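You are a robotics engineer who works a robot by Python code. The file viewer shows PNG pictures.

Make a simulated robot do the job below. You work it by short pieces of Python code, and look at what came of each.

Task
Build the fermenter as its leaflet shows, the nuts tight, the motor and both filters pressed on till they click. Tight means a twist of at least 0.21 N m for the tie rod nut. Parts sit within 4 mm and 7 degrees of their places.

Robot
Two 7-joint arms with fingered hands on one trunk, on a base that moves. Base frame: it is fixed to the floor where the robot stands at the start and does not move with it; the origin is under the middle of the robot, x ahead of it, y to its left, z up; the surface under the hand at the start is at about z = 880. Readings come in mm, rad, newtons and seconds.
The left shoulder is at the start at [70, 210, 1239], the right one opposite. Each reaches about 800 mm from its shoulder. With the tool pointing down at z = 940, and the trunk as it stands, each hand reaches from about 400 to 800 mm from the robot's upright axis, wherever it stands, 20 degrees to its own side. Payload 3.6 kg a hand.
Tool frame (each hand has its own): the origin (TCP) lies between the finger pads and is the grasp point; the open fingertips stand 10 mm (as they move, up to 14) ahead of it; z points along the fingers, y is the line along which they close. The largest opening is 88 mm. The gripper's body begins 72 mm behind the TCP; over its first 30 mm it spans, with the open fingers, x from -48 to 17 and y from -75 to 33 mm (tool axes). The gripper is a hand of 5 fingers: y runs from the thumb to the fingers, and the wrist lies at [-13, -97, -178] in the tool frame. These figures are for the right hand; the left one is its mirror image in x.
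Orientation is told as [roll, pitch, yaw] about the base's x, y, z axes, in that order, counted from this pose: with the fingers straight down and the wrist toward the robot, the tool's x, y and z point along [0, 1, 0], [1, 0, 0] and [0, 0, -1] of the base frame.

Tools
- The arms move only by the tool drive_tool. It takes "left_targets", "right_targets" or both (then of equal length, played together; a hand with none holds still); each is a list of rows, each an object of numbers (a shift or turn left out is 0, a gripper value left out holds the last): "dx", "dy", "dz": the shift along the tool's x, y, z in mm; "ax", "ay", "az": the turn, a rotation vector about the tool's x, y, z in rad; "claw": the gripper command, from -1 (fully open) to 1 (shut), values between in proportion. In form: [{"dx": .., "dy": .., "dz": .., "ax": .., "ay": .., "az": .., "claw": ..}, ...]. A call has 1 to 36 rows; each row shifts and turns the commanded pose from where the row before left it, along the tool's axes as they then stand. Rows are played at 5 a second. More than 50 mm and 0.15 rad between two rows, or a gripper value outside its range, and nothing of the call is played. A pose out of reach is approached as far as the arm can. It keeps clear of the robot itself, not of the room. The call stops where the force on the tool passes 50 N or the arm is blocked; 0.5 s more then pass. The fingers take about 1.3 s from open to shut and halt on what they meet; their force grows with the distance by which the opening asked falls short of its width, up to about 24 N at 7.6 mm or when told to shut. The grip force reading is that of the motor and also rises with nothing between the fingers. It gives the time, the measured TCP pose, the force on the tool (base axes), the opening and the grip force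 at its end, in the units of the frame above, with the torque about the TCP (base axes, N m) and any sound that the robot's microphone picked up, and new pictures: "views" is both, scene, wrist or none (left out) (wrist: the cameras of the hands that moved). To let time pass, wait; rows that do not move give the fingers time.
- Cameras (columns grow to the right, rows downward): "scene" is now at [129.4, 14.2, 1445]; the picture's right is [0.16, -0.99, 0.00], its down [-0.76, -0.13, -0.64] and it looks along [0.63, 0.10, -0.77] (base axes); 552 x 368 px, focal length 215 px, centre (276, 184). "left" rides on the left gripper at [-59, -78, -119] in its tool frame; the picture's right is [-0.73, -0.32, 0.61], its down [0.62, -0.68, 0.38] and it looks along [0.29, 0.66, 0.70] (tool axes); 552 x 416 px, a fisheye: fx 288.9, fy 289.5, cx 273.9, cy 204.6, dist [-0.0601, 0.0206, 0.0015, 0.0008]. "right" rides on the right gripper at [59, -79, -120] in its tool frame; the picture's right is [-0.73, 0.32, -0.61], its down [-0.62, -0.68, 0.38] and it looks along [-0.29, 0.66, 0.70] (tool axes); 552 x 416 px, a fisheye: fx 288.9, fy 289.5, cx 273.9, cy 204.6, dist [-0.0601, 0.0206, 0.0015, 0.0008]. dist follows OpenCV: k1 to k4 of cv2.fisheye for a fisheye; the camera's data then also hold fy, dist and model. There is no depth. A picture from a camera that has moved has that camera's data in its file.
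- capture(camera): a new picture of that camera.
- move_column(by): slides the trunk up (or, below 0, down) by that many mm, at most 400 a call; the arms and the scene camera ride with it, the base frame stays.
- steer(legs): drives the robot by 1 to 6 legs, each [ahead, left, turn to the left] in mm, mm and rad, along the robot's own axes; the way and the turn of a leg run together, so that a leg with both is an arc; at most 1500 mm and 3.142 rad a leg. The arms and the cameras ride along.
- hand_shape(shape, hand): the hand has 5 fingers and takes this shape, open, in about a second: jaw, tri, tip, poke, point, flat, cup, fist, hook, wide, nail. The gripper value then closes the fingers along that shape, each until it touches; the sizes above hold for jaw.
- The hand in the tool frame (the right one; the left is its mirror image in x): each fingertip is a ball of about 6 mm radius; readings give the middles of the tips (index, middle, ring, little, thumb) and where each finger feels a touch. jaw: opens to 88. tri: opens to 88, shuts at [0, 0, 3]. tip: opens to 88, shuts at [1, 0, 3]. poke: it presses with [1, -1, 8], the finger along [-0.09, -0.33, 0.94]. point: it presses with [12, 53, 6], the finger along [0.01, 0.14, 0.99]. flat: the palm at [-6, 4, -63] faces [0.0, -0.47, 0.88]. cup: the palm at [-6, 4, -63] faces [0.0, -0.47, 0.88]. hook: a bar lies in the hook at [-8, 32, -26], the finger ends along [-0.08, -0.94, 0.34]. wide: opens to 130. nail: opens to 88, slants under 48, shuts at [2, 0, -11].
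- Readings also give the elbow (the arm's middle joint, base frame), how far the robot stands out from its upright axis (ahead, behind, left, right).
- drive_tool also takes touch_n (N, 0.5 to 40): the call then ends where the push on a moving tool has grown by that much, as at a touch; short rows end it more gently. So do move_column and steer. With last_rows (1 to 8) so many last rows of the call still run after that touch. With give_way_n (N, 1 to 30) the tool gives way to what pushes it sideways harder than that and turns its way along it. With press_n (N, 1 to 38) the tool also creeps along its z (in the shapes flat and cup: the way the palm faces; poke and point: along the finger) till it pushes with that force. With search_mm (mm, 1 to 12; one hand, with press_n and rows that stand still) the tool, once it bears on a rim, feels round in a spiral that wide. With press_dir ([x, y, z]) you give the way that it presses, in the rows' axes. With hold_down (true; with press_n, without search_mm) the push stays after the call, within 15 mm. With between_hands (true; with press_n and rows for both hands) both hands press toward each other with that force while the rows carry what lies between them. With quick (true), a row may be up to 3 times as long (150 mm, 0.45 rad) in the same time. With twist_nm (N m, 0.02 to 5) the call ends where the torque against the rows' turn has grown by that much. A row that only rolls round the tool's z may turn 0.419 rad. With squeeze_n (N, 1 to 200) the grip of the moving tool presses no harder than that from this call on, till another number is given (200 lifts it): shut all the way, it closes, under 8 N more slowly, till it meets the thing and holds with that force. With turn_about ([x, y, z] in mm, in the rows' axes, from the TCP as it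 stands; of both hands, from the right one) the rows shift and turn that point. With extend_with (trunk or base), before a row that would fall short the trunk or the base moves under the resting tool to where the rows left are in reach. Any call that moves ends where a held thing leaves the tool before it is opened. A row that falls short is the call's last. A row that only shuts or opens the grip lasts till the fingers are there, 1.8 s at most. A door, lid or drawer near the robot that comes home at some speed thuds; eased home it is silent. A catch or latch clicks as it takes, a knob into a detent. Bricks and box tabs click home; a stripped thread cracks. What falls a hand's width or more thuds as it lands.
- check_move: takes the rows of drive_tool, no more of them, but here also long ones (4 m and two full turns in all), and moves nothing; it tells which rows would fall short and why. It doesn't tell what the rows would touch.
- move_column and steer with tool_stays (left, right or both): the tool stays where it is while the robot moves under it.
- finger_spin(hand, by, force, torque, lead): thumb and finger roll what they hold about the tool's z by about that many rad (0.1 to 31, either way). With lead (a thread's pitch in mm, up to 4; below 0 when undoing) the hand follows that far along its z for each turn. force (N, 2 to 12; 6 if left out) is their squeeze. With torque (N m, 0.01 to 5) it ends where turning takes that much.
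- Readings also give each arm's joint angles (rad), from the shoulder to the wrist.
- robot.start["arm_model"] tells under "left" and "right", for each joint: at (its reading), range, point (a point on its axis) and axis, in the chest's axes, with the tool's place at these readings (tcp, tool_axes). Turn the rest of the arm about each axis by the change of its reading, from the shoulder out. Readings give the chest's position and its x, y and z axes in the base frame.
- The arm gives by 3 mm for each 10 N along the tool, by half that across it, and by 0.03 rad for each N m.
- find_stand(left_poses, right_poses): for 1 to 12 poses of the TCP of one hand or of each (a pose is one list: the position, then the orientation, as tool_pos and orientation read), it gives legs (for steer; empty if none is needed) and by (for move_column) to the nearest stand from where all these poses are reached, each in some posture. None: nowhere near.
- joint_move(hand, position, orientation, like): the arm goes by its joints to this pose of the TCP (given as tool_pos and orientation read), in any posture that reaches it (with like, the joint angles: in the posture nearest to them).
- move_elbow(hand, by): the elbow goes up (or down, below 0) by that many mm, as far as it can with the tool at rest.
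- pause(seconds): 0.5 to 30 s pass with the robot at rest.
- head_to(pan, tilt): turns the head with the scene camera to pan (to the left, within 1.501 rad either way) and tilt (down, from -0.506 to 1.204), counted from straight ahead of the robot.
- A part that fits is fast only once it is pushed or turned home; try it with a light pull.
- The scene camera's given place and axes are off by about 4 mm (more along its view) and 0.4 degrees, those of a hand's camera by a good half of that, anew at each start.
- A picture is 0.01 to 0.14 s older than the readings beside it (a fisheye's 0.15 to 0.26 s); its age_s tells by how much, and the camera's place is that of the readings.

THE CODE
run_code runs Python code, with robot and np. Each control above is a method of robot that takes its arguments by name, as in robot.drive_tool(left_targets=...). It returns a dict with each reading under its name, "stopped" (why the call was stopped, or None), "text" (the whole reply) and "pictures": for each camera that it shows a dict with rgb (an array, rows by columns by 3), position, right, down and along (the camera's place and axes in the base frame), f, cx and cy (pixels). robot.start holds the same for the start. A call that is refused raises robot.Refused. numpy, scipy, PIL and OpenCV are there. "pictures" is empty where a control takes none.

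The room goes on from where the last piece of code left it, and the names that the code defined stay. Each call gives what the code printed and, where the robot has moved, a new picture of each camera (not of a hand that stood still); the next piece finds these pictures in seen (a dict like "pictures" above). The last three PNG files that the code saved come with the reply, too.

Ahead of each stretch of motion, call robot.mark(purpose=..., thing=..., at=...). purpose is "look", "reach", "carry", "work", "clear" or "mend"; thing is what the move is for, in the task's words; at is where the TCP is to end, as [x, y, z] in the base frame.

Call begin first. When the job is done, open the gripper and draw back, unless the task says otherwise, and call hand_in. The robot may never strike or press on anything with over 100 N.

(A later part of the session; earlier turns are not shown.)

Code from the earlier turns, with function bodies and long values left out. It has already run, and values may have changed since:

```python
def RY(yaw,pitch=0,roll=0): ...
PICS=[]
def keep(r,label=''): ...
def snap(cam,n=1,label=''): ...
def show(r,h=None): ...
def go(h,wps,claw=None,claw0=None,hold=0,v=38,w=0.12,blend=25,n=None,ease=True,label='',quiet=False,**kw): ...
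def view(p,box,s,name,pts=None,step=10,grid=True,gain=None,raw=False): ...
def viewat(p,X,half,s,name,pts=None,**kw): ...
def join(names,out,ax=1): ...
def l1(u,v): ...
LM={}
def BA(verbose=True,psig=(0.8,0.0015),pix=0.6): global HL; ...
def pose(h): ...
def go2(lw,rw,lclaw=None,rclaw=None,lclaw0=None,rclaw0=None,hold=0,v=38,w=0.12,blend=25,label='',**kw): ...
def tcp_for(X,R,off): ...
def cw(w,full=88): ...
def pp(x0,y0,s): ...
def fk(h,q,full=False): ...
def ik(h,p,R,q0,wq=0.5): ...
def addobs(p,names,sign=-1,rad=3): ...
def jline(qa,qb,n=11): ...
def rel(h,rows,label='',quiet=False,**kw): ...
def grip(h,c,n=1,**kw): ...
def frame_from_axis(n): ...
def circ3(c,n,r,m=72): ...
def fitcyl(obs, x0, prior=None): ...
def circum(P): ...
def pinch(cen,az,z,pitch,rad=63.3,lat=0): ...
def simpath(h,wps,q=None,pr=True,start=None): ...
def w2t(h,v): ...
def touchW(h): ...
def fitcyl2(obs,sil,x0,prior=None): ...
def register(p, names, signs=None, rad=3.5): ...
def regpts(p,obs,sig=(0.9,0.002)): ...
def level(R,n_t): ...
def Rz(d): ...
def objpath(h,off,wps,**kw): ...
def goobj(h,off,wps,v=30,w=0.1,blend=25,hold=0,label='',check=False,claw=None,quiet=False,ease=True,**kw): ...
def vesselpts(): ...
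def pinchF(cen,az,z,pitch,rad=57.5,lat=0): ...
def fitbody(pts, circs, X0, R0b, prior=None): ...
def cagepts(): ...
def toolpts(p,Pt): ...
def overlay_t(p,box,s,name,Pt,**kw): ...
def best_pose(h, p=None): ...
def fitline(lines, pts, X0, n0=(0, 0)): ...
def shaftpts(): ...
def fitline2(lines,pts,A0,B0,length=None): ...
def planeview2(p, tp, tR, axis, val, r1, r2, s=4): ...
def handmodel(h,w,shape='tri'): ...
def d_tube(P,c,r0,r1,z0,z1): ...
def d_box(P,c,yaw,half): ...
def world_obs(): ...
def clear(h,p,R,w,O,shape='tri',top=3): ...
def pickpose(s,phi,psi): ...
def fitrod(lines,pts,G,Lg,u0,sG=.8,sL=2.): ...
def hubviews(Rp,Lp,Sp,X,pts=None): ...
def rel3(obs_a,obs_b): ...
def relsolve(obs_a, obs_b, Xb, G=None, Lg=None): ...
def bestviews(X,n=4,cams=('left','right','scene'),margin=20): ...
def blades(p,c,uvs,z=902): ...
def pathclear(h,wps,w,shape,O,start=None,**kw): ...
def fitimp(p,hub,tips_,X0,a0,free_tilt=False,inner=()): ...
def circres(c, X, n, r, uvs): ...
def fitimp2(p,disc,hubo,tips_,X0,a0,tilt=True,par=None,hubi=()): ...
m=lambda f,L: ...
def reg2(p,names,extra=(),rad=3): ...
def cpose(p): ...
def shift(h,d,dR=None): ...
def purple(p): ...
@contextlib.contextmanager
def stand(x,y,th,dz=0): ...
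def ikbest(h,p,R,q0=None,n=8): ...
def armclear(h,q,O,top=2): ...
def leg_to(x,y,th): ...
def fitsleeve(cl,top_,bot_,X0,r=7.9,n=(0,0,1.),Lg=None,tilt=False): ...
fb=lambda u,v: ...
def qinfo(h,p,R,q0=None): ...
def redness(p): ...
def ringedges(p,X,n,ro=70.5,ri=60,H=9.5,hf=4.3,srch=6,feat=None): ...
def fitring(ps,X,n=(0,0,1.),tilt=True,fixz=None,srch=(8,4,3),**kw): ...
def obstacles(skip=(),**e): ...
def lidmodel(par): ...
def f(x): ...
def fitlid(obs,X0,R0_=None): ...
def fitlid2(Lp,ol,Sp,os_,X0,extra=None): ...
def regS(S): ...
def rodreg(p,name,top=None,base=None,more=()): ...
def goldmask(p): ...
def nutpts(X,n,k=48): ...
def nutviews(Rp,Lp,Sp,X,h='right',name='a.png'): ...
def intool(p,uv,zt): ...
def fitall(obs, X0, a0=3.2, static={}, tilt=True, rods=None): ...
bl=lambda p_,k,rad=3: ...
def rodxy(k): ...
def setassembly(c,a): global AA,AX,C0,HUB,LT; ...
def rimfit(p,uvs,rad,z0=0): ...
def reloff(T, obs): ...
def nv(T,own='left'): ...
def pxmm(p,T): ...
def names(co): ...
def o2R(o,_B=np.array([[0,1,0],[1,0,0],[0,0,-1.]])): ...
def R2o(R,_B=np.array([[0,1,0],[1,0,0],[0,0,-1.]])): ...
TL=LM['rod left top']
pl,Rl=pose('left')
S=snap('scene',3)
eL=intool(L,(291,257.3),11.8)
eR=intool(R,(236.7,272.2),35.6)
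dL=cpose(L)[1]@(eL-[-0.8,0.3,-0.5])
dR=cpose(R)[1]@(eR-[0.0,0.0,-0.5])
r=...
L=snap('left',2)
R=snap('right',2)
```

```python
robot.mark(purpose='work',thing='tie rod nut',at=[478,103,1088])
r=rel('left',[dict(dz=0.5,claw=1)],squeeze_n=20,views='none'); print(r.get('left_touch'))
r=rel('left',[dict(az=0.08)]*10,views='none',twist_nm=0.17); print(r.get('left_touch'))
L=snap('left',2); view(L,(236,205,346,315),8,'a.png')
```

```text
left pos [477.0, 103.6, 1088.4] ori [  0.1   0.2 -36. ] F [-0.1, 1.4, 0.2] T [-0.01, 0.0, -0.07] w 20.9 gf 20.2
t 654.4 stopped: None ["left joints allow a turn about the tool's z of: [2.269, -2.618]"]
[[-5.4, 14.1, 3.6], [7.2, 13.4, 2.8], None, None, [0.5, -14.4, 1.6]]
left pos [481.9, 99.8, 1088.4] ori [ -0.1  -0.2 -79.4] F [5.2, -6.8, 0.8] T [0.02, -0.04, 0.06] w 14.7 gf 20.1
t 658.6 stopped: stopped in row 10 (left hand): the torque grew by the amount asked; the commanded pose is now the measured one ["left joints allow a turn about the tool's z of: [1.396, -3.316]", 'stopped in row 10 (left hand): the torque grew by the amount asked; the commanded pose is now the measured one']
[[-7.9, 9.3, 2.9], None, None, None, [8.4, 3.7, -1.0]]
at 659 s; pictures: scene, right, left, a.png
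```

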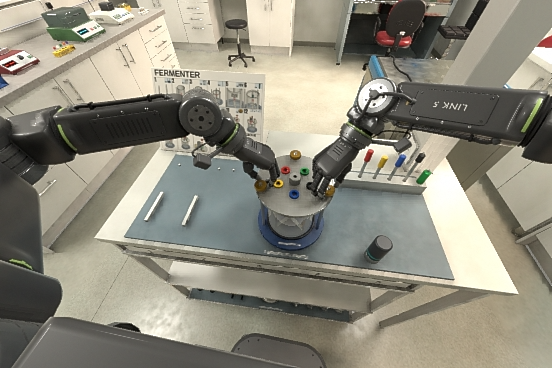

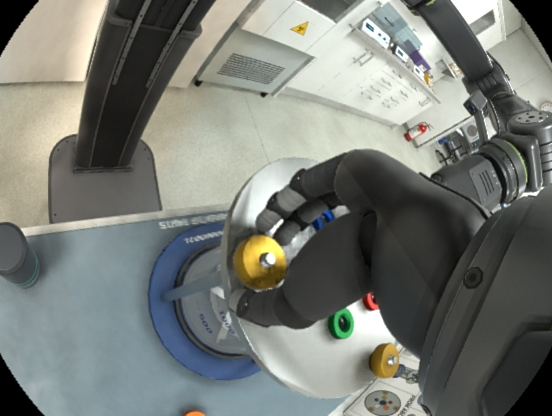

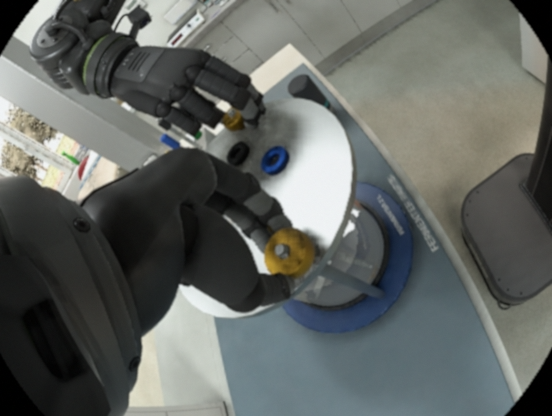

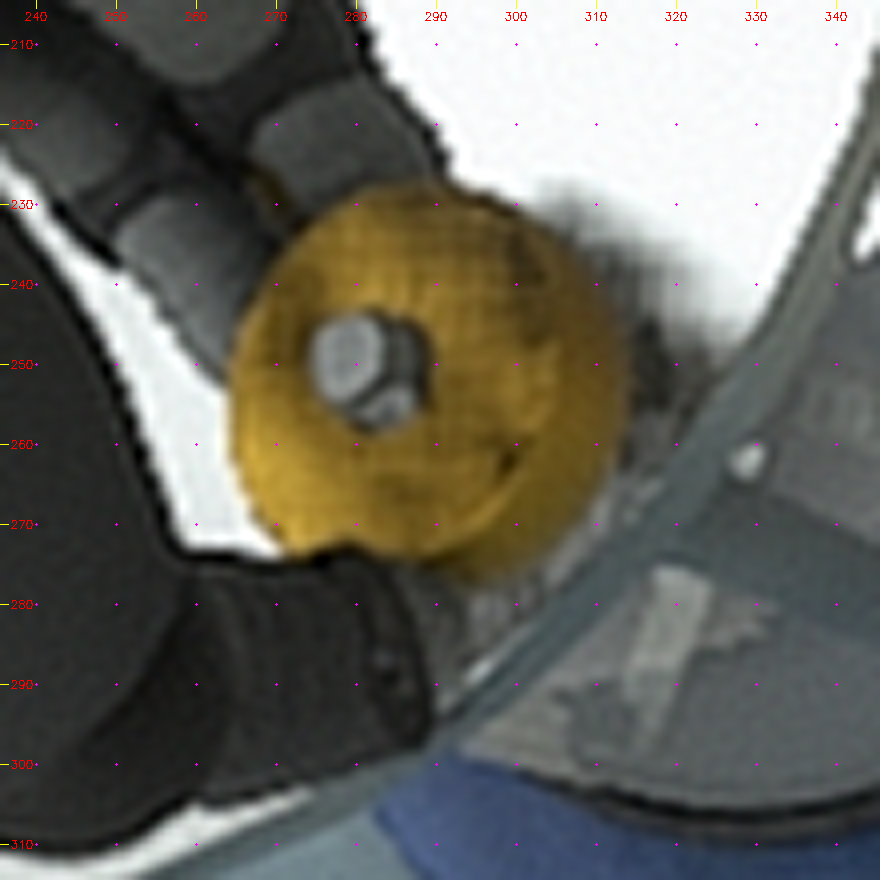

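```python
print(r['left_fingertips']); L83=L
r=rel('left',[dict(claw=cw(36))],views='none'); print(r['left_fingertips'])
L=snap('left',2); R=snap('right',2); S=snap('scene',2)
view(L,(236,205,346,315),8,'a1.png'); view(R,(206,205,316,315),8,'a2.png'); join(['a1.png','a2.png'],'a.png'); print(cpose(L)[0], cpose(R)[0]); show(r,'right')
```

```text
[[-5.7, 13.2, 2.7], [7.9, 9.3, 1.1], [20.6, -4.2, -55.6], [31.2, -5.0, -59.3], [9.3, 3.9, -6.7]]
left pos [480.2, 100.9, 1088.5] ori [ -0.1  -0.1 -79.4] F [0.3, 0.8, -0.4] T [-0.04, 0.01, 0.0] w 37.5 gf 0.1
t 660.4 stopped: None ["left joints allow a turn about the tool's z of: [1.396, -3.316]"]
[[-7.2, 24.0, 3.0], [7.2, 23.8, 3.0], [21.0, -5.9, -46.1], [29.7, -7.2, -52.1], [-0.5, -24.8, 2.8]]
[ 479.48  101.62 1088.77] [ 491.89  -52.57 1089.45]
right pos [491.2, -50.1, 1087.4] ori [ -0.1   0.2 135.2] F [0.5, -0.3, 0.3] T [0.0, 0.02, 0.01] w 36.7 gf 0.0
t 660.4 stopped: None ["left joints allow a turn about the tool's z of: [1.396, -3.316]"]
at 660 s; pictures: scene, left, a.png
```

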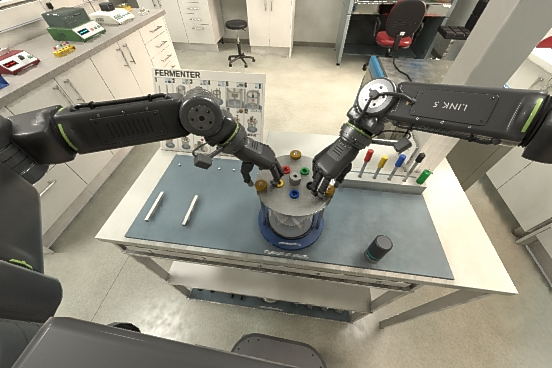

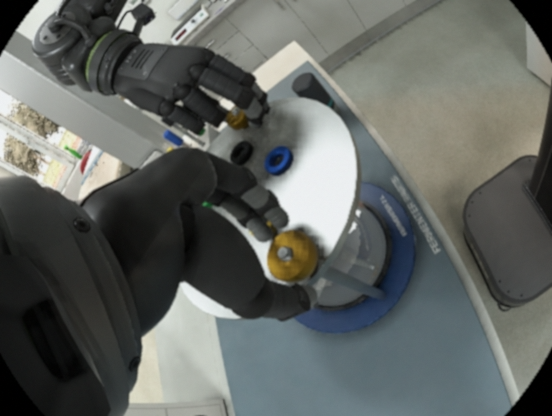

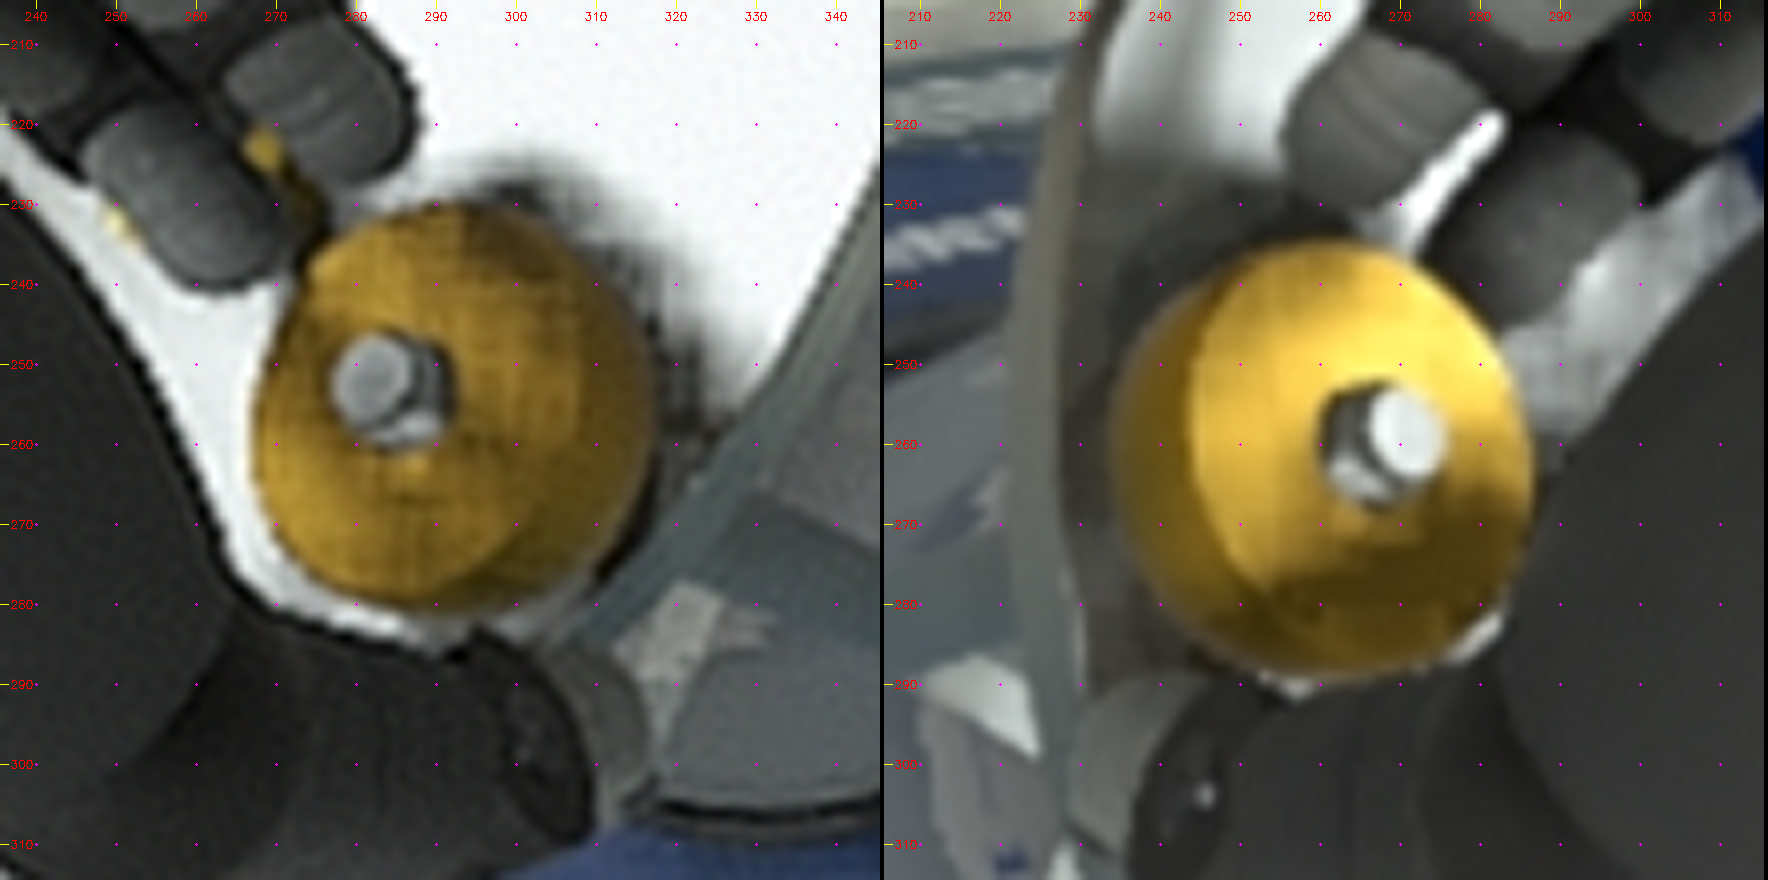

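```python
e=intool(L,(286.3,254),-0.3); print(e)
pc,Rc=cpose(L); NL=pc+Rc@e; print(NL)
robot.mark(purpose='mend',thing='tie rod nut',at=NL.round().tolist())
Rn=RY(-38); tg=tcp_for(NL,Rn,[0.3,0.5,-1.5]); pl,Rl=pose('left')
r=go('left',[(pl+(tg-pc),Rn)],claw=cw(36),w=0.14,hold=1,views='none')
L=snap('left',2); view(L,(236,205,346,315),8,'a.png'); print(cpose(L)[0])
```

```text
[-3.39 -1.95 -0.3 ]
[ 475.79  102.91 1089.07]
left pos [472.7, 104.3, 1086.2] ori [ -0.3  -0.2 -38. ] F [-0.6, 0.1, -0.1] T [0.04, 0.0, 0.0] w 36.9 gf 0.0
t 662.3 stopped: None ["left joints allow a turn about the tool's z of: [2.269, -2.618]"]
[ 473.9   105.1  1086.39]
at 662 s; pictures: scene, left, a.png
```

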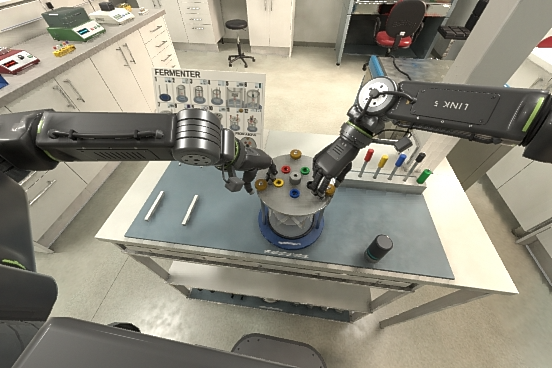

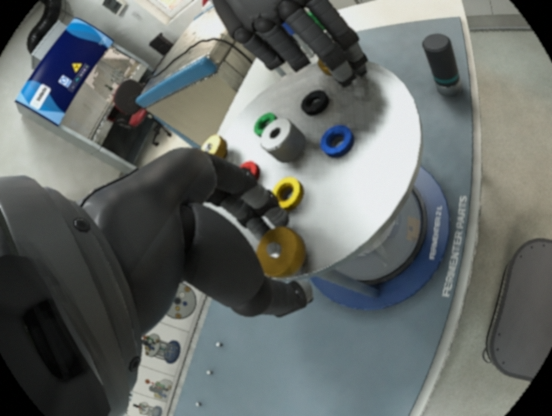

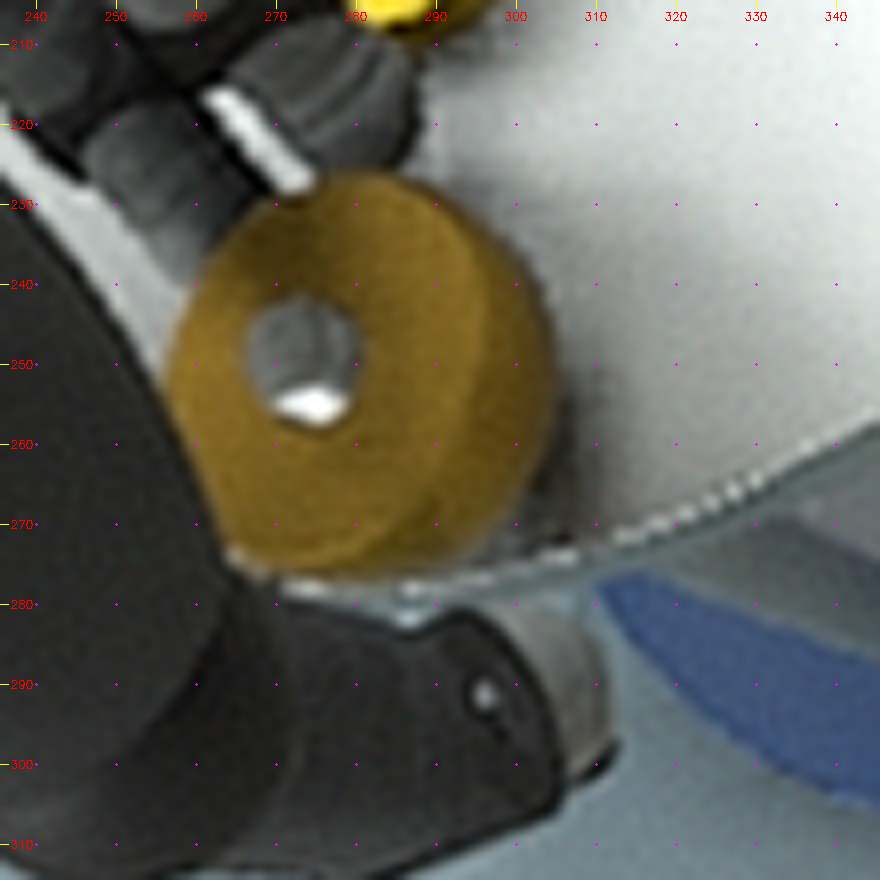

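```python
e=intool(L,(274.7,250),-2.3); print(e)
robot.mark(purpose='work',thing='tie rod nut',at=[475,103,1087])
r=rel('left',[dict(dx=float(e[0]-0.3),dy=float(e[1]-0.5),dz=-0.3,claw=cw(35)),dict(claw=1)],squeeze_n=13,views='none',quiet=True)
def state(h,r,tag=''):
    p,Rr=pose(h); F=Rr.T@np.array(r[h+'_force']); t=np.array(r[h+'_fingertips']); 
    print(tag,'yaw %.1f'%np.degrees(r[h+'_orientation'][2]),'p',p,'Ftool',F.round(1),'Tz',r[h+'_wrist_torque'][2],'w',r[h+'_grip_width'],'idx',t[0],'mid',t[1],'th',t[4],r['stopped'] or ''); return F,t
F,t=state('left',r,'closed')
def stroke(h,n,step,lim,F=None,thmax=6):
    out=[]
    for i in range(n):
        c=np.zeros(3) if F is None else np.clip(F*0.25,-1.2,1.2)*(np.abs(F)>0.8)
        r=rel(h,[dict(az=step,dx=float(c[0]),dy=float(c[1]))],views='none',quiet=True)
        F,t=state(h,r,str(i)); tz=r[h+'_wrist_torque'][2]; out.append(tz)
        if r['stopped'] or tz>=lim or abs(t[4][0])>thmax or t[4][2]<-1.5 or r[h+'_grip_width']<18.5: break
    return F,out
F,o=stroke('left',3,0.1,0.27,F)
L=snap('left',2); view(L,(236,205,346,315),8,'a.png')
```

```text
[ 1.28  3.69 -2.3 ]
closed yaw -38.0 p [ 475.9  104.  1086.2] Ftool [ 0.8  0.8 -0.2] Tz 0.0 w 22.6 idx [-6.5 17.2  3.1] mid [ 5.9 16.5  4. ] th [  0.5 -19.7   1.7] 
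0 yaw -43.6 p [ 476.2  104.4 1086.3] Ftool [ 0.6  0.6 -0.7] Tz -0.01 w 21.5 idx [-7.8 17.   3.2] mid [ 7.9 16.1  3.4] th [ -1.1 -19.4   2.2] 
1 yaw -49.3 p [ 476.6  103.6 1086.7] Ftool [ 0.  -0.9 -0.3] Tz 0.11 w 22.4 idx [-6.4 17.5  2.1] mid [ 7.6 15.2  2.9] th [ -2.5 -19.2   2.3] 
2 yaw -55.1 p [ 477.1  103.8 1086.7] Ftool [ 2.5 -0.5  1. ] Tz 0.2 w 22.6 idx [-6.4 17.5  2.1] mid [ 7.2 14.9  2.6] th [ -2.5 -19.2   2.3]
at 666 s; pictures: scene, left, a.png
```

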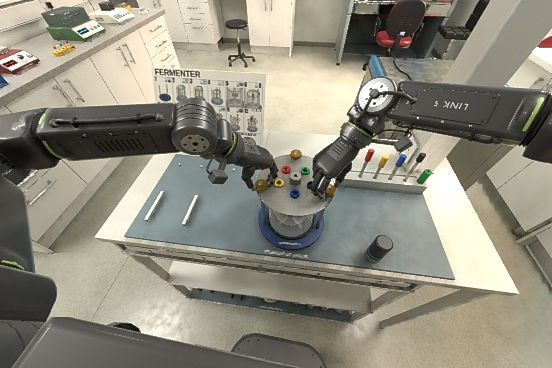

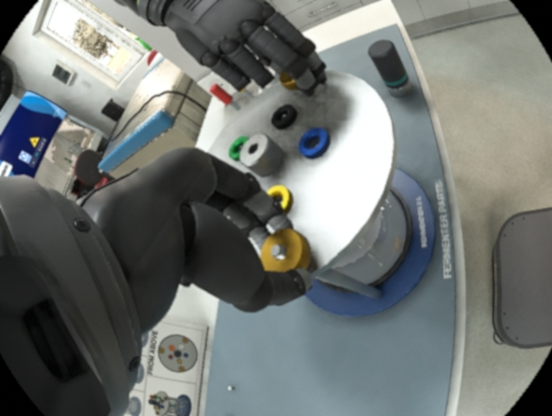

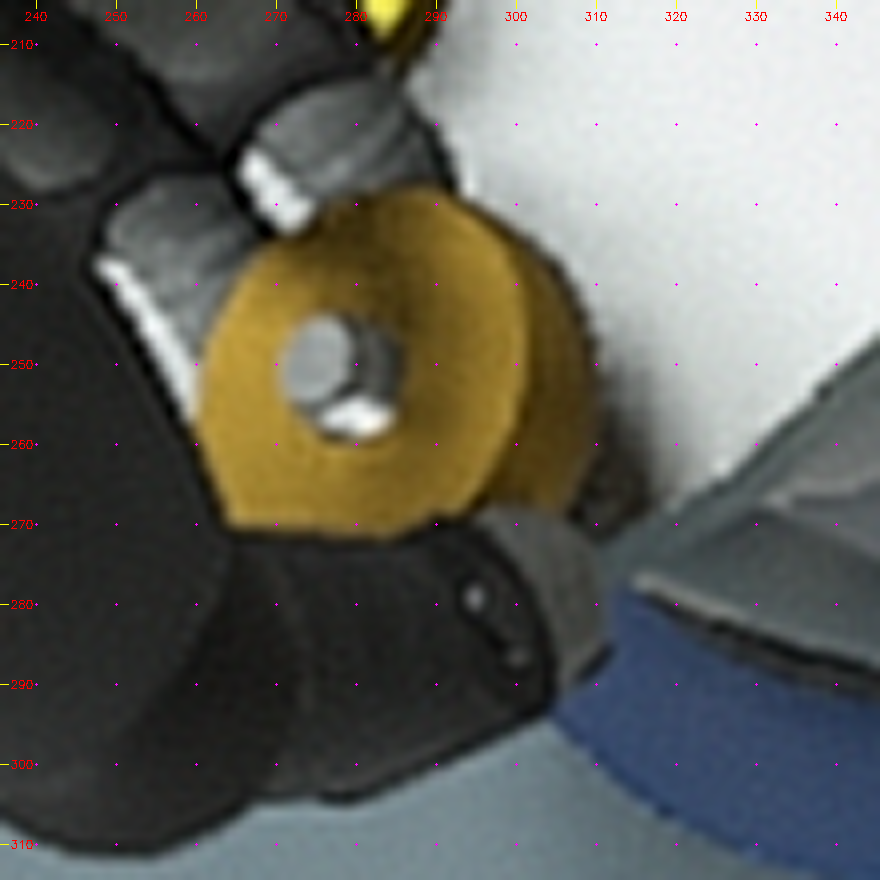

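```python
F,o=stroke('left',3,0.09,0.30,F)
L=snap('left',2); view(L,(236,205,346,315),8,'a.png')
```

```text
0 yaw -60.3 p [ 477.8  105.5 1086.7] Ftool [4.5 2.4 0.3] Tz 0.08 w 22.3 idx [-6.4 17.5  2.1] mid [ 7.2 14.9  2.6] th [  2.9 -18.2   0.6] 
1 yaw -65.6 p [ 479.7  103.9 1085.7] Ftool [ 3.4 -0.2 -1. ] Tz 0.12 w 21.0 idx [-6.4 17.5  2.1] mid [ 7.4 14.1  3.5] th [  3.2 -17.9   2.3] 
2 yaw -70.6 p [ 480.9  105.8 1085.6] Ftool [4.8 0.1 0.8] Tz 0.13 w 20.9 idx [-7.4 18.3  4.4] mid [ 7.6 14.2  2.2] th [  0.1 -17.9   2. ]
at 669 s; pictures: scene, left, a.png
```

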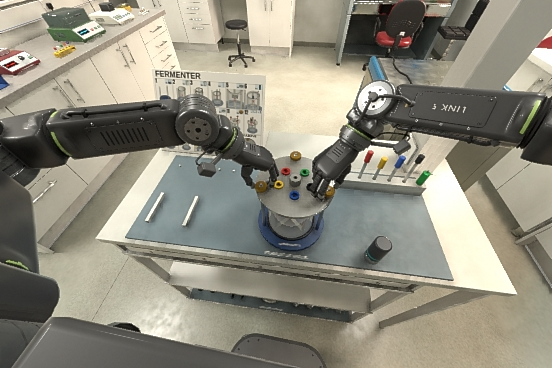

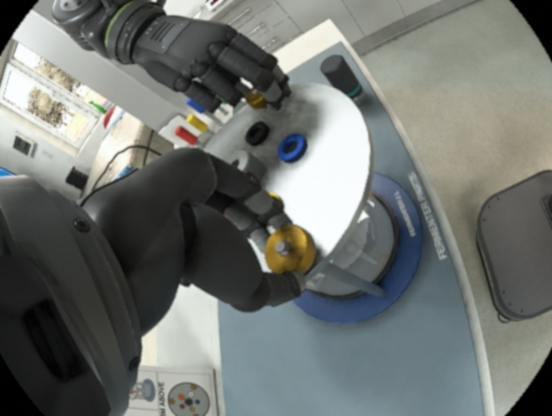

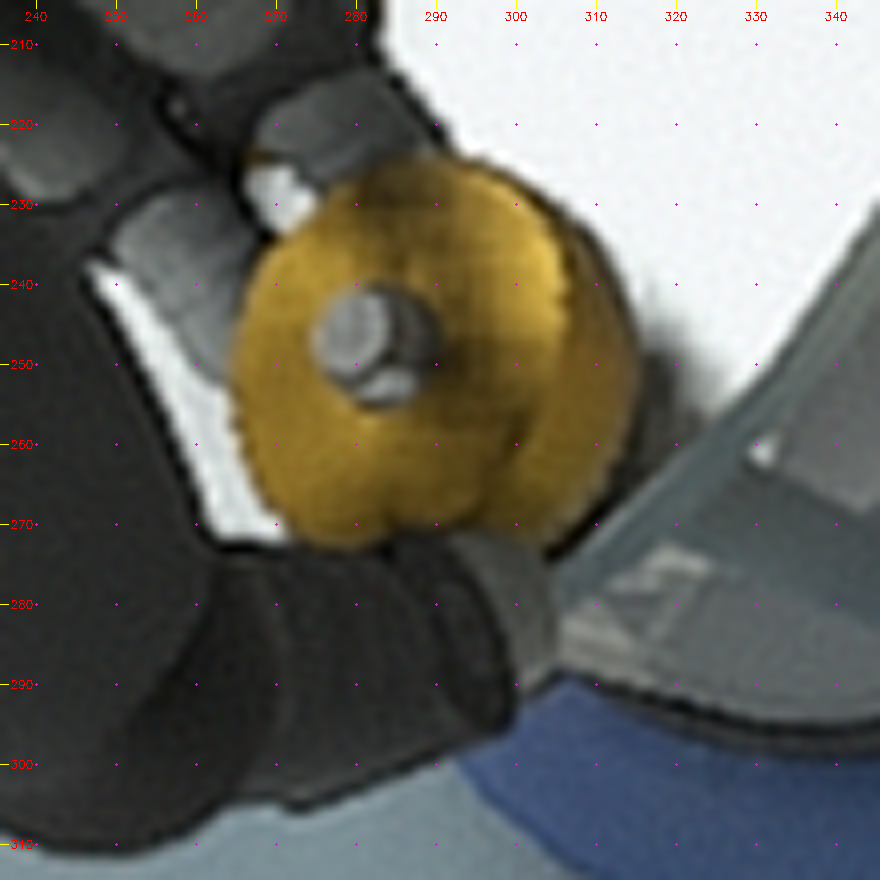

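```python
def nutpix(p,guess):
    # centre of the grey rod + hole inside the brass knob
    im=p['f32']; x0,y0=int(guess[0])-16,int(guess[1])-16; w=im[y0:y0+33,x0:x0+33]
    sat=(w[...,0]-w[...,2])/(w[...,0]+w[...,2]+8)
    import scipy.ndimage as ndi
    m_=ndi.binary_opening(sat<0.22,iterations=1); lab,nl=ndi.label(m_)
    best=None
    for i in range(1,nl+1):
        ys,xs=np.nonzero(lab==i)
        if len(ys)<60 or len(ys)>330: continue
        c=np.array([xs.mean()+x0+0.5,ys.mean()+y0+0.5]); dd=np.linalg.norm(c-guess)
        if best is None or dd<best[0]: best=(dd,c,len(ys))
    return None if best is None else best[1]
print(nutpix(L,(281,249)), [nutpix(PICS[i],(281,251)) for i in range(len(PICS)-3,len(PICS))], nutpix(R,(268,259)))
r=keep(robot.pause(seconds=0.6)); print(r['left_wrist_torque'],r.get('left_mean force'),[l for l in r['text'].split('\n') if 'torque' in l or 'mean' in l])
```

```text
[283.16 248.23] [array([274.09, 250.2 ]), array([278.78, 252.1 ]), array([283.16, 248.23])] [268.65 260.78]
[-0.01, 0.02, 0.13] [3.93, 1.25, 0.22] ['left_mean force: [3.93, 1.25, 0.22]', 'left_wrist_torque: [-0.01, 0.02, 0.13]', 'right_mean force: [-0.29, -0.23, 0.09]', 'right_wrist_torque: [0.01, 0.01, 0.0]']
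at 669 s; pictures: scene
```

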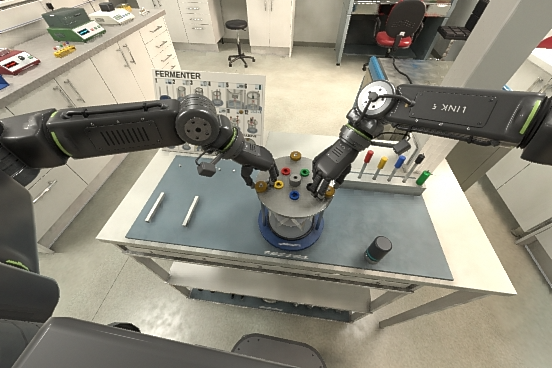

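```python
TGT={'left':np.array([279.0,252.0]),'right':np.array([268.5,260.0])}
def nuterr(h,zt=-2.0):
    p=snap(h,1); uv=nutpix(p,TGT[h]+0.); 
    if uv is None: return None,p
    return (intool(p,uv,zt)-intool(p,TGT[h],zt))[:2],p
def regrip(h,back,sq,dz=0.0,drift=(0,0)):
    e,_=nuterr(h)
    n=int(np.ceil(abs(back)/0.3)); pl,Rl=pose(h)
    rows=[dict(claw=cw(35.5)),dict(dx=float(e[0]),dy=float(e[1]),dz=dz)]+[dict(az=-back/n)]*n
    rows[-1]=dict(rows[-1],dx=drift[0],dy=drift[1])
    r=rel(h,rows+[dict()],views='none',quiet=True)
    e,p=nuterr(h); print('after swing err',None if e is None else e.round(1))
    assert e is not None and np.abs(e).max()<6
    r=rel(h,[dict(dx=float(e[0]),dy=float(e[1]),claw=cw(35)),dict(claw=1)],squeeze_n=sq,views='none',quiet=True)
    state(h,r,'closed'); return r
def stroke(h,n,step,lim,thmax=5.5,gain=0.7):
    out=[]
    for i in range(n):
        e,p=nuterr(h); c=np.zeros(2) if e is None else np.clip(e*gain,-1.2,1.2)
        r=rel(h,[dict(az=step,dx=float(c[0]),dy=float(c[1]))],views='none',quiet=True)
        F,t=state(h,r,'%d e=%s'%(i,None if e is None else e.round(1))); tz=r[h+'_wrist_torque'][2]; out.append(tz)
        if r['stopped'] or tz>=lim or abs(t[4][0])>thmax or t[4][2]<-1.5 or r[h+'_grip_width']<18.5: break
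    return out
regrip('left',0.6,15,drift=(1.0,0.8))
o=stroke('left',6,0.12,0.30)
L=snap('left',2); view(L,(236,205,346,315),8,'a.png')
```

```text
after swing err [ 1.2 -1.1]
closed yaw -36.7 p [ 476.9  104.8 1086.1] Ftool [-0.2  0.2 -0.3] Tz -0.02 w 23.2 idx [-6.  16.   3.2] mid [ 7.5 16.5  2.8] th [  0.3 -18.2   2.3] 
0 e=[ 0.6 -1.1] yaw -43.0 p [ 477.1  105.1 1086.4] Ftool [0.8 2.1 0.1] Tz 0.08 w 21.8 idx [-8.1 16.6  3.2] mid [ 7.9 14.3  2. ] th [ -1.2 -18.5   1.8] 
1 e=[-0.8 -0.7] yaw -49.8 p [ 476.7  105.2 1086.3] Ftool [1.9 4.1 0. ] Tz 0.07 w 20.0 idx [-8.1 16.6  3.2] mid [ 7.9 14.3  2. ] th [ -2.8 -17.6   1.5] 
2 e=[0.  0.4] yaw -56.4 p [ 477.2  105.1 1086.4] Ftool [2.6 2.1 0.8] Tz 0.22 w 20.3 idx [-8.1 16.6  3.2] mid [ 7.9 14.3  2. ] th [ -2.  -19.8   1. ] 
3 e=[-0.2  0.2] yaw -63.5 p [ 478.6  104.9 1087.4] Ftool [3.4 3.5 0.6] Tz 0.23 w 20.3 idx [-8.1 16.6  3.2] mid [ 7.2 15.6  3.3] th [ -1.6 -19.4   2.6] 
4 e=[-0.8 -0.2] yaw -70.4 p [ 480.2  103.1 1085.7] Ftool [8.8 3.  0.4] Tz 0.21 w 19.0 idx [-8.1 16.6  3.2] mid [ 8.2 12.5  2.8] th [  3.9 -17.5   2.2] 
5 e=[-2.3 -0.2] yaw -77.3 p [ 480.4  103.  1085.9] Ftool [13.   3.7  0.4] Tz 0.25 w 19.0 idx [-8.1 16.6  3.2] mid [ 8.2 12.5  2.8] th [  2.4 -18.2   2.4]
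at 678 s; pictures: scene, left, a.png
```

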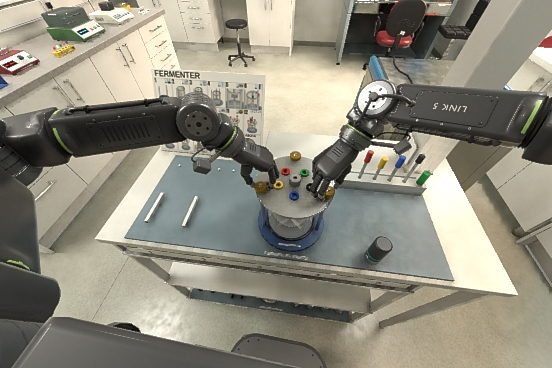

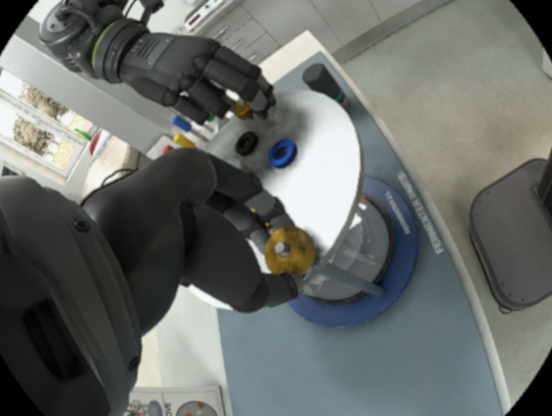

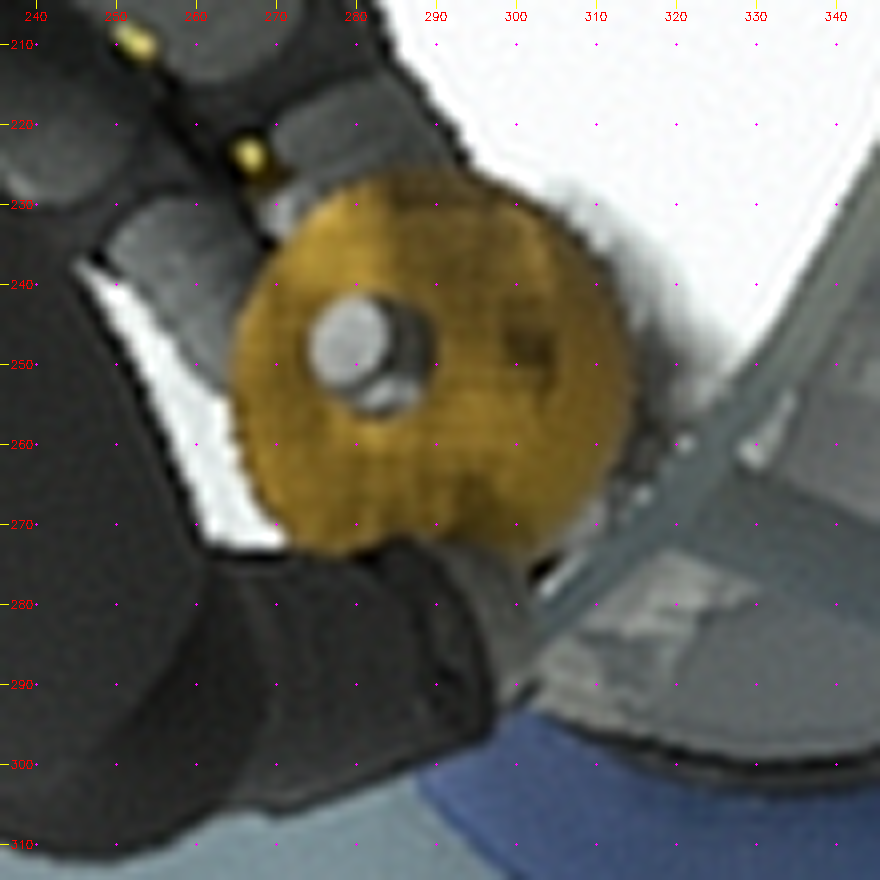

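```python
regrip('left',0.55,23,drift=(1.0,0.0))
def stroke2(h,steps,lim,thmax=4.5,gain=0.7,fmax=7):
    out=[]
    for i,step in enumerate(steps):
        e,p=nuterr(h); c=np.zeros(2) if e is None else np.clip(e*gain,-1.2,1.2)
        r=rel(h,[dict(az=step,dx=float(c[0]),dy=float(c[1]))],views='none',quiet=True)
        F,t=state(h,r,'%d e=%s'%(i,None if e is None else e.round(1))); tz=r[h+'_wrist_torque'][2]; out.append(tz)
        if r['stopped'] or tz>=lim or abs(t[4][0])>thmax or t[4][2]<-1.5 or r[h+'_grip_width']<17 or np.linalg.norm(F[:2])>fmax: break
    return out
TGT['left']=np.array([278.3,252.8])
o=stroke2('left',[0.15,0.1,0.08,0.07,0.07],0.29)
r=keep(robot.pause(seconds=0.5)); print(r['left_wrist_torque'],r.get('left_mean force'))
L=snap('left',2); R=snap('right',2); view(L,(236,205,346,315),8,'a1.png'); view(R,(206,205,316,315),8,'a2.png'); join(['a1.png','a2.png'],'a.png')
```

```text
after swing err [2.1 2.8]
closed yaw -46.5 p [ 477.3  105.2 1085.7] Ftool [-0.3  0.6 -0.7] Tz 0.03 w 21.5 idx [-7.7 16.6  3.3] mid [ 8.3 16.1  3.5] th [  0.1 -18.1   2.3] 
0 e=[-1.   0.3] yaw -54.7 p [ 477.6  105.2 1085.8] Ftool [ 4.2  0.9 -0.1] Tz 0.11 w 19.8 idx [-9.2 16.7  3.4] mid [ 7.2 14.9  2.6] th [ -2.  -18.7   2.4] 
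1 e=[-1.   0.1] yaw -60.4 p [ 477.8  104.9 1085.9] Ftool [ 5.2 -1.   0.7] Tz 0.16 w 19.0 idx [-8.3 16.1  4.2] mid [ 6.3 14.9  2.5] th [ -2.7 -18.2   1.4] 
2 e=[-1.   0.1] yaw -64.5 p [ 477.5  104.  1087.7] Ftool [ 5.  -1.6  0.1] Tz 0.22 w 18.6 idx [-8.6 15.7  3.2] mid [ 9.5 14.6  2.5] th [ -2.7 -18.2   1.4] 
3 e=[0.2 0.2] yaw -68.5 p [ 477.2  103.6 1087.7] Ftool [ 4.3 -3.3  0.8] Tz 0.23 w 18.5 idx [-8.6 15.7  3.2] mid [ 9.5 14.6  2.5] th [ -1.8 -18.3   1.6] 
4 e=[0.6 0.1] yaw -72.4 p [ 477.   103.7 1087.8] Ftool [ 2.5 -1.6  0.4] Tz 0.27 w 18.5 idx [-8.6 15.7  3.2] mid [ 9.2 15.1  2.2] th [ -1.8 -18.3   1.6] 
[0.05, 0.04, 0.29] [1.66, 2.75, 0.24]
at 688 s; pictures: scene, left, a.png
```

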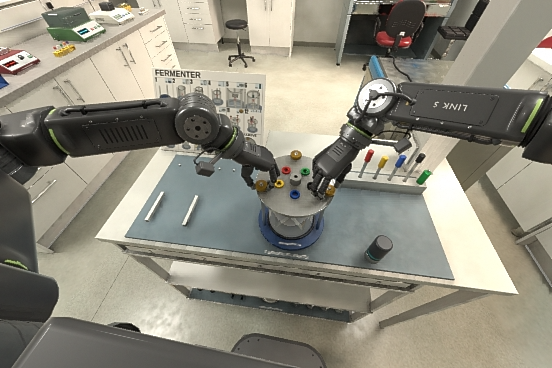

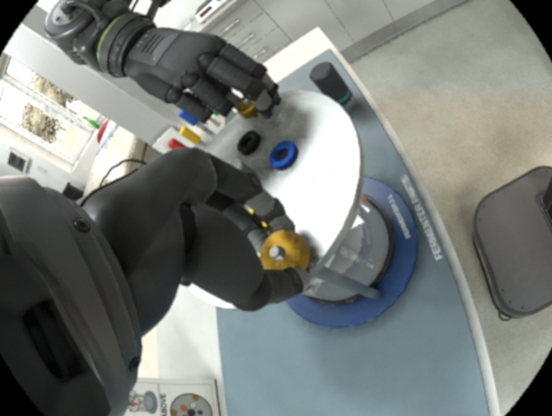

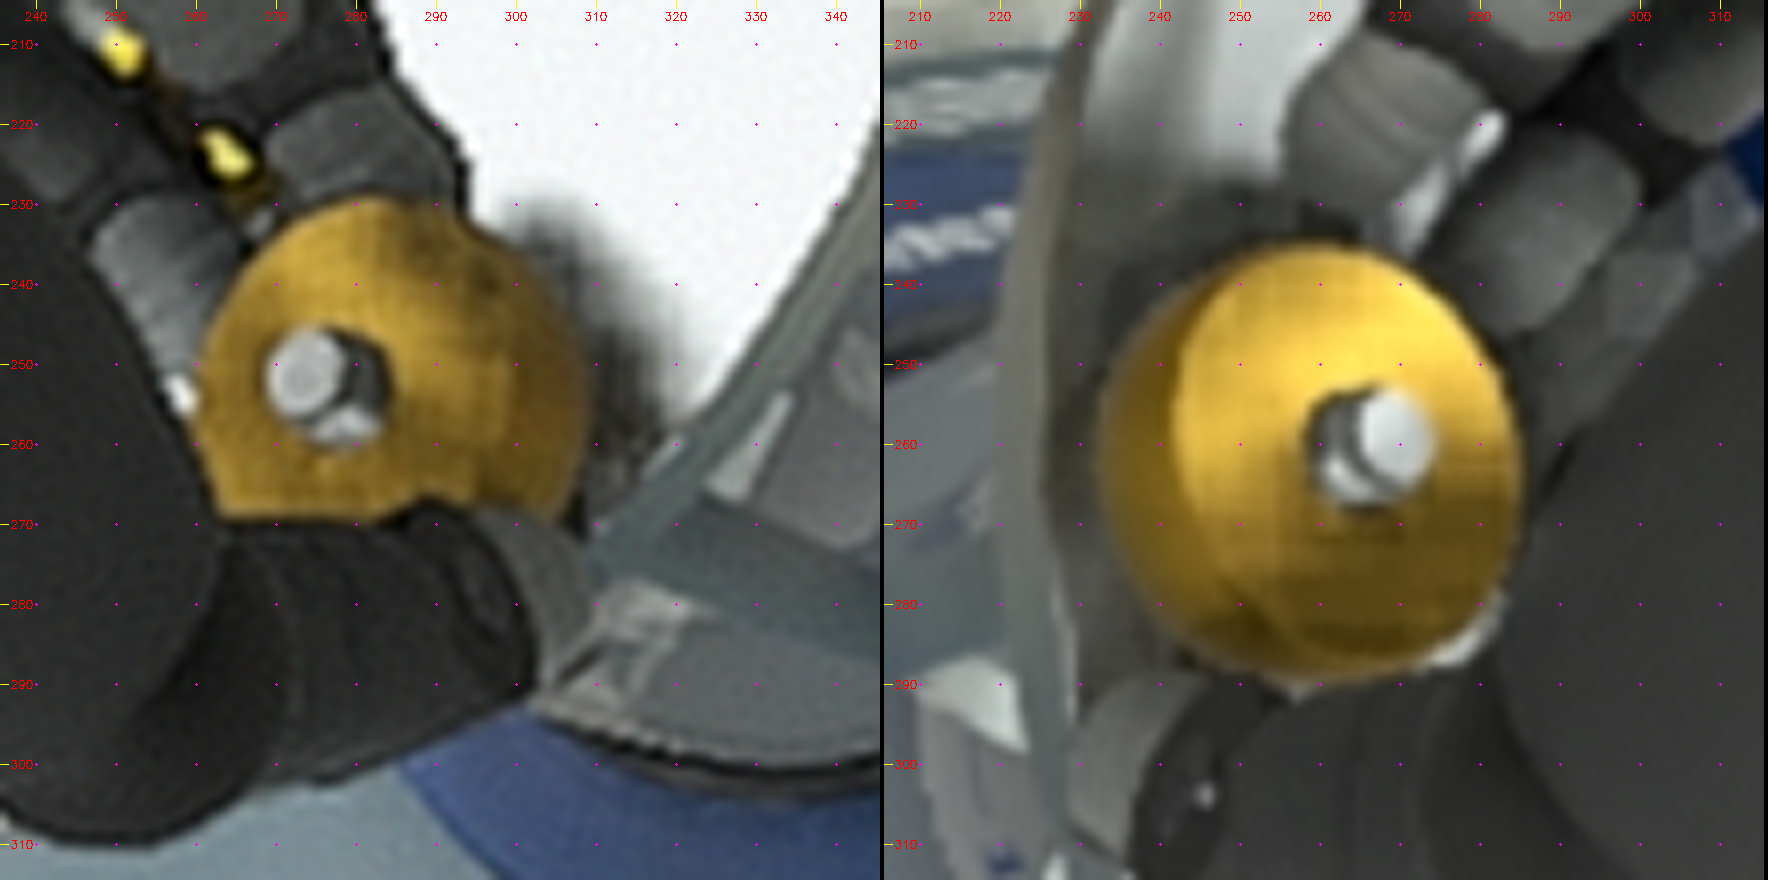

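```python
r=rel('left',[dict(claw=cw(35.5))],views='none',quiet=True)
robot.mark(purpose='work',thing='tie rod nut',at=[492,-52,1087])
TGT['right']=np.array([271.0,260.8])
p=snap('right',2); uv=nutpix(p,np.array([267,260.])); e=intool(p,uv,0.0)-intool(p,TGT['right'],-2.0); print(uv,e)
r=rel('right',[dict(dx=float(e[0]),dy=float(e[1]),dz=1.8,claw=cw(35)),dict(claw=1)],squeeze_n=20,views='none',quiet=True); state('right',r,'closed')
o=stroke2('right',[0.15,0.12,0.1,0.1,0.1],0.27)
R=snap('right',2); L=snap('left',2); view(L,(236,205,346,315),8,'a1.png'); view(R,(206,205,316,315),8,'a2.png'); join(['a1.png','a2.png'],'a.png')
```

```text
[268.19 261.56] [ 0.36 -0.18  2.  ]
closed yaw 135.2 p [ 492.6  -50.9 1085.2] Ftool [-0.4 -0.6 -0.6] Tz -0.03 w 19.8 idx [ 8.3 15.2  2.9] mid [-7.9 16.8  2.2] th [  0.6 -18.5   2.1] 
0 e=[0.2 1.3] yaw 126.7 p [ 492.4  -53.2 1085.3] Ftool [ 1.2 -2.   0. ] Tz 0.06 w 19.2 idx [ 8.2 15.2  3.7] mid [-7.9 16.8  2.2] th [ -2.8 -18.    1.8] 
1 e=[-1.2  0.9] yaw 119.9 p [ 492.2  -52.8 1085.3] Ftool [ 2.7 -4.5  0.2] Tz 0.16 w 18.7 idx [ 7.3 14.1  3.2] mid [-6.7 15.9  3.9] th [ -3.9 -17.5   1.6] 
2 e=[-0.3  0.4] yaw 114.6 p [ 490.9  -51.3 1084.9] Ftool [ 1.3 -4.6  0.3] Tz 0.26 w 18.3 idx [ 7.3 14.1  3.2] mid [-6.7 15.9  3.9] th [ -2.  -18.7   2.8] 
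3 e=[-0.2 -0. ] yaw 108.3 p [ 488.6  -50.2 1083.6] Ftool [6.4 8.2 0.4] Tz -0.06 w 17.6 idx [ 7.1 12.3  2.2] mid [-6.6 14.6  1.1] th [14.  -7.  -0.4]
at 694 s; pictures: scene, right, left, a.png
```

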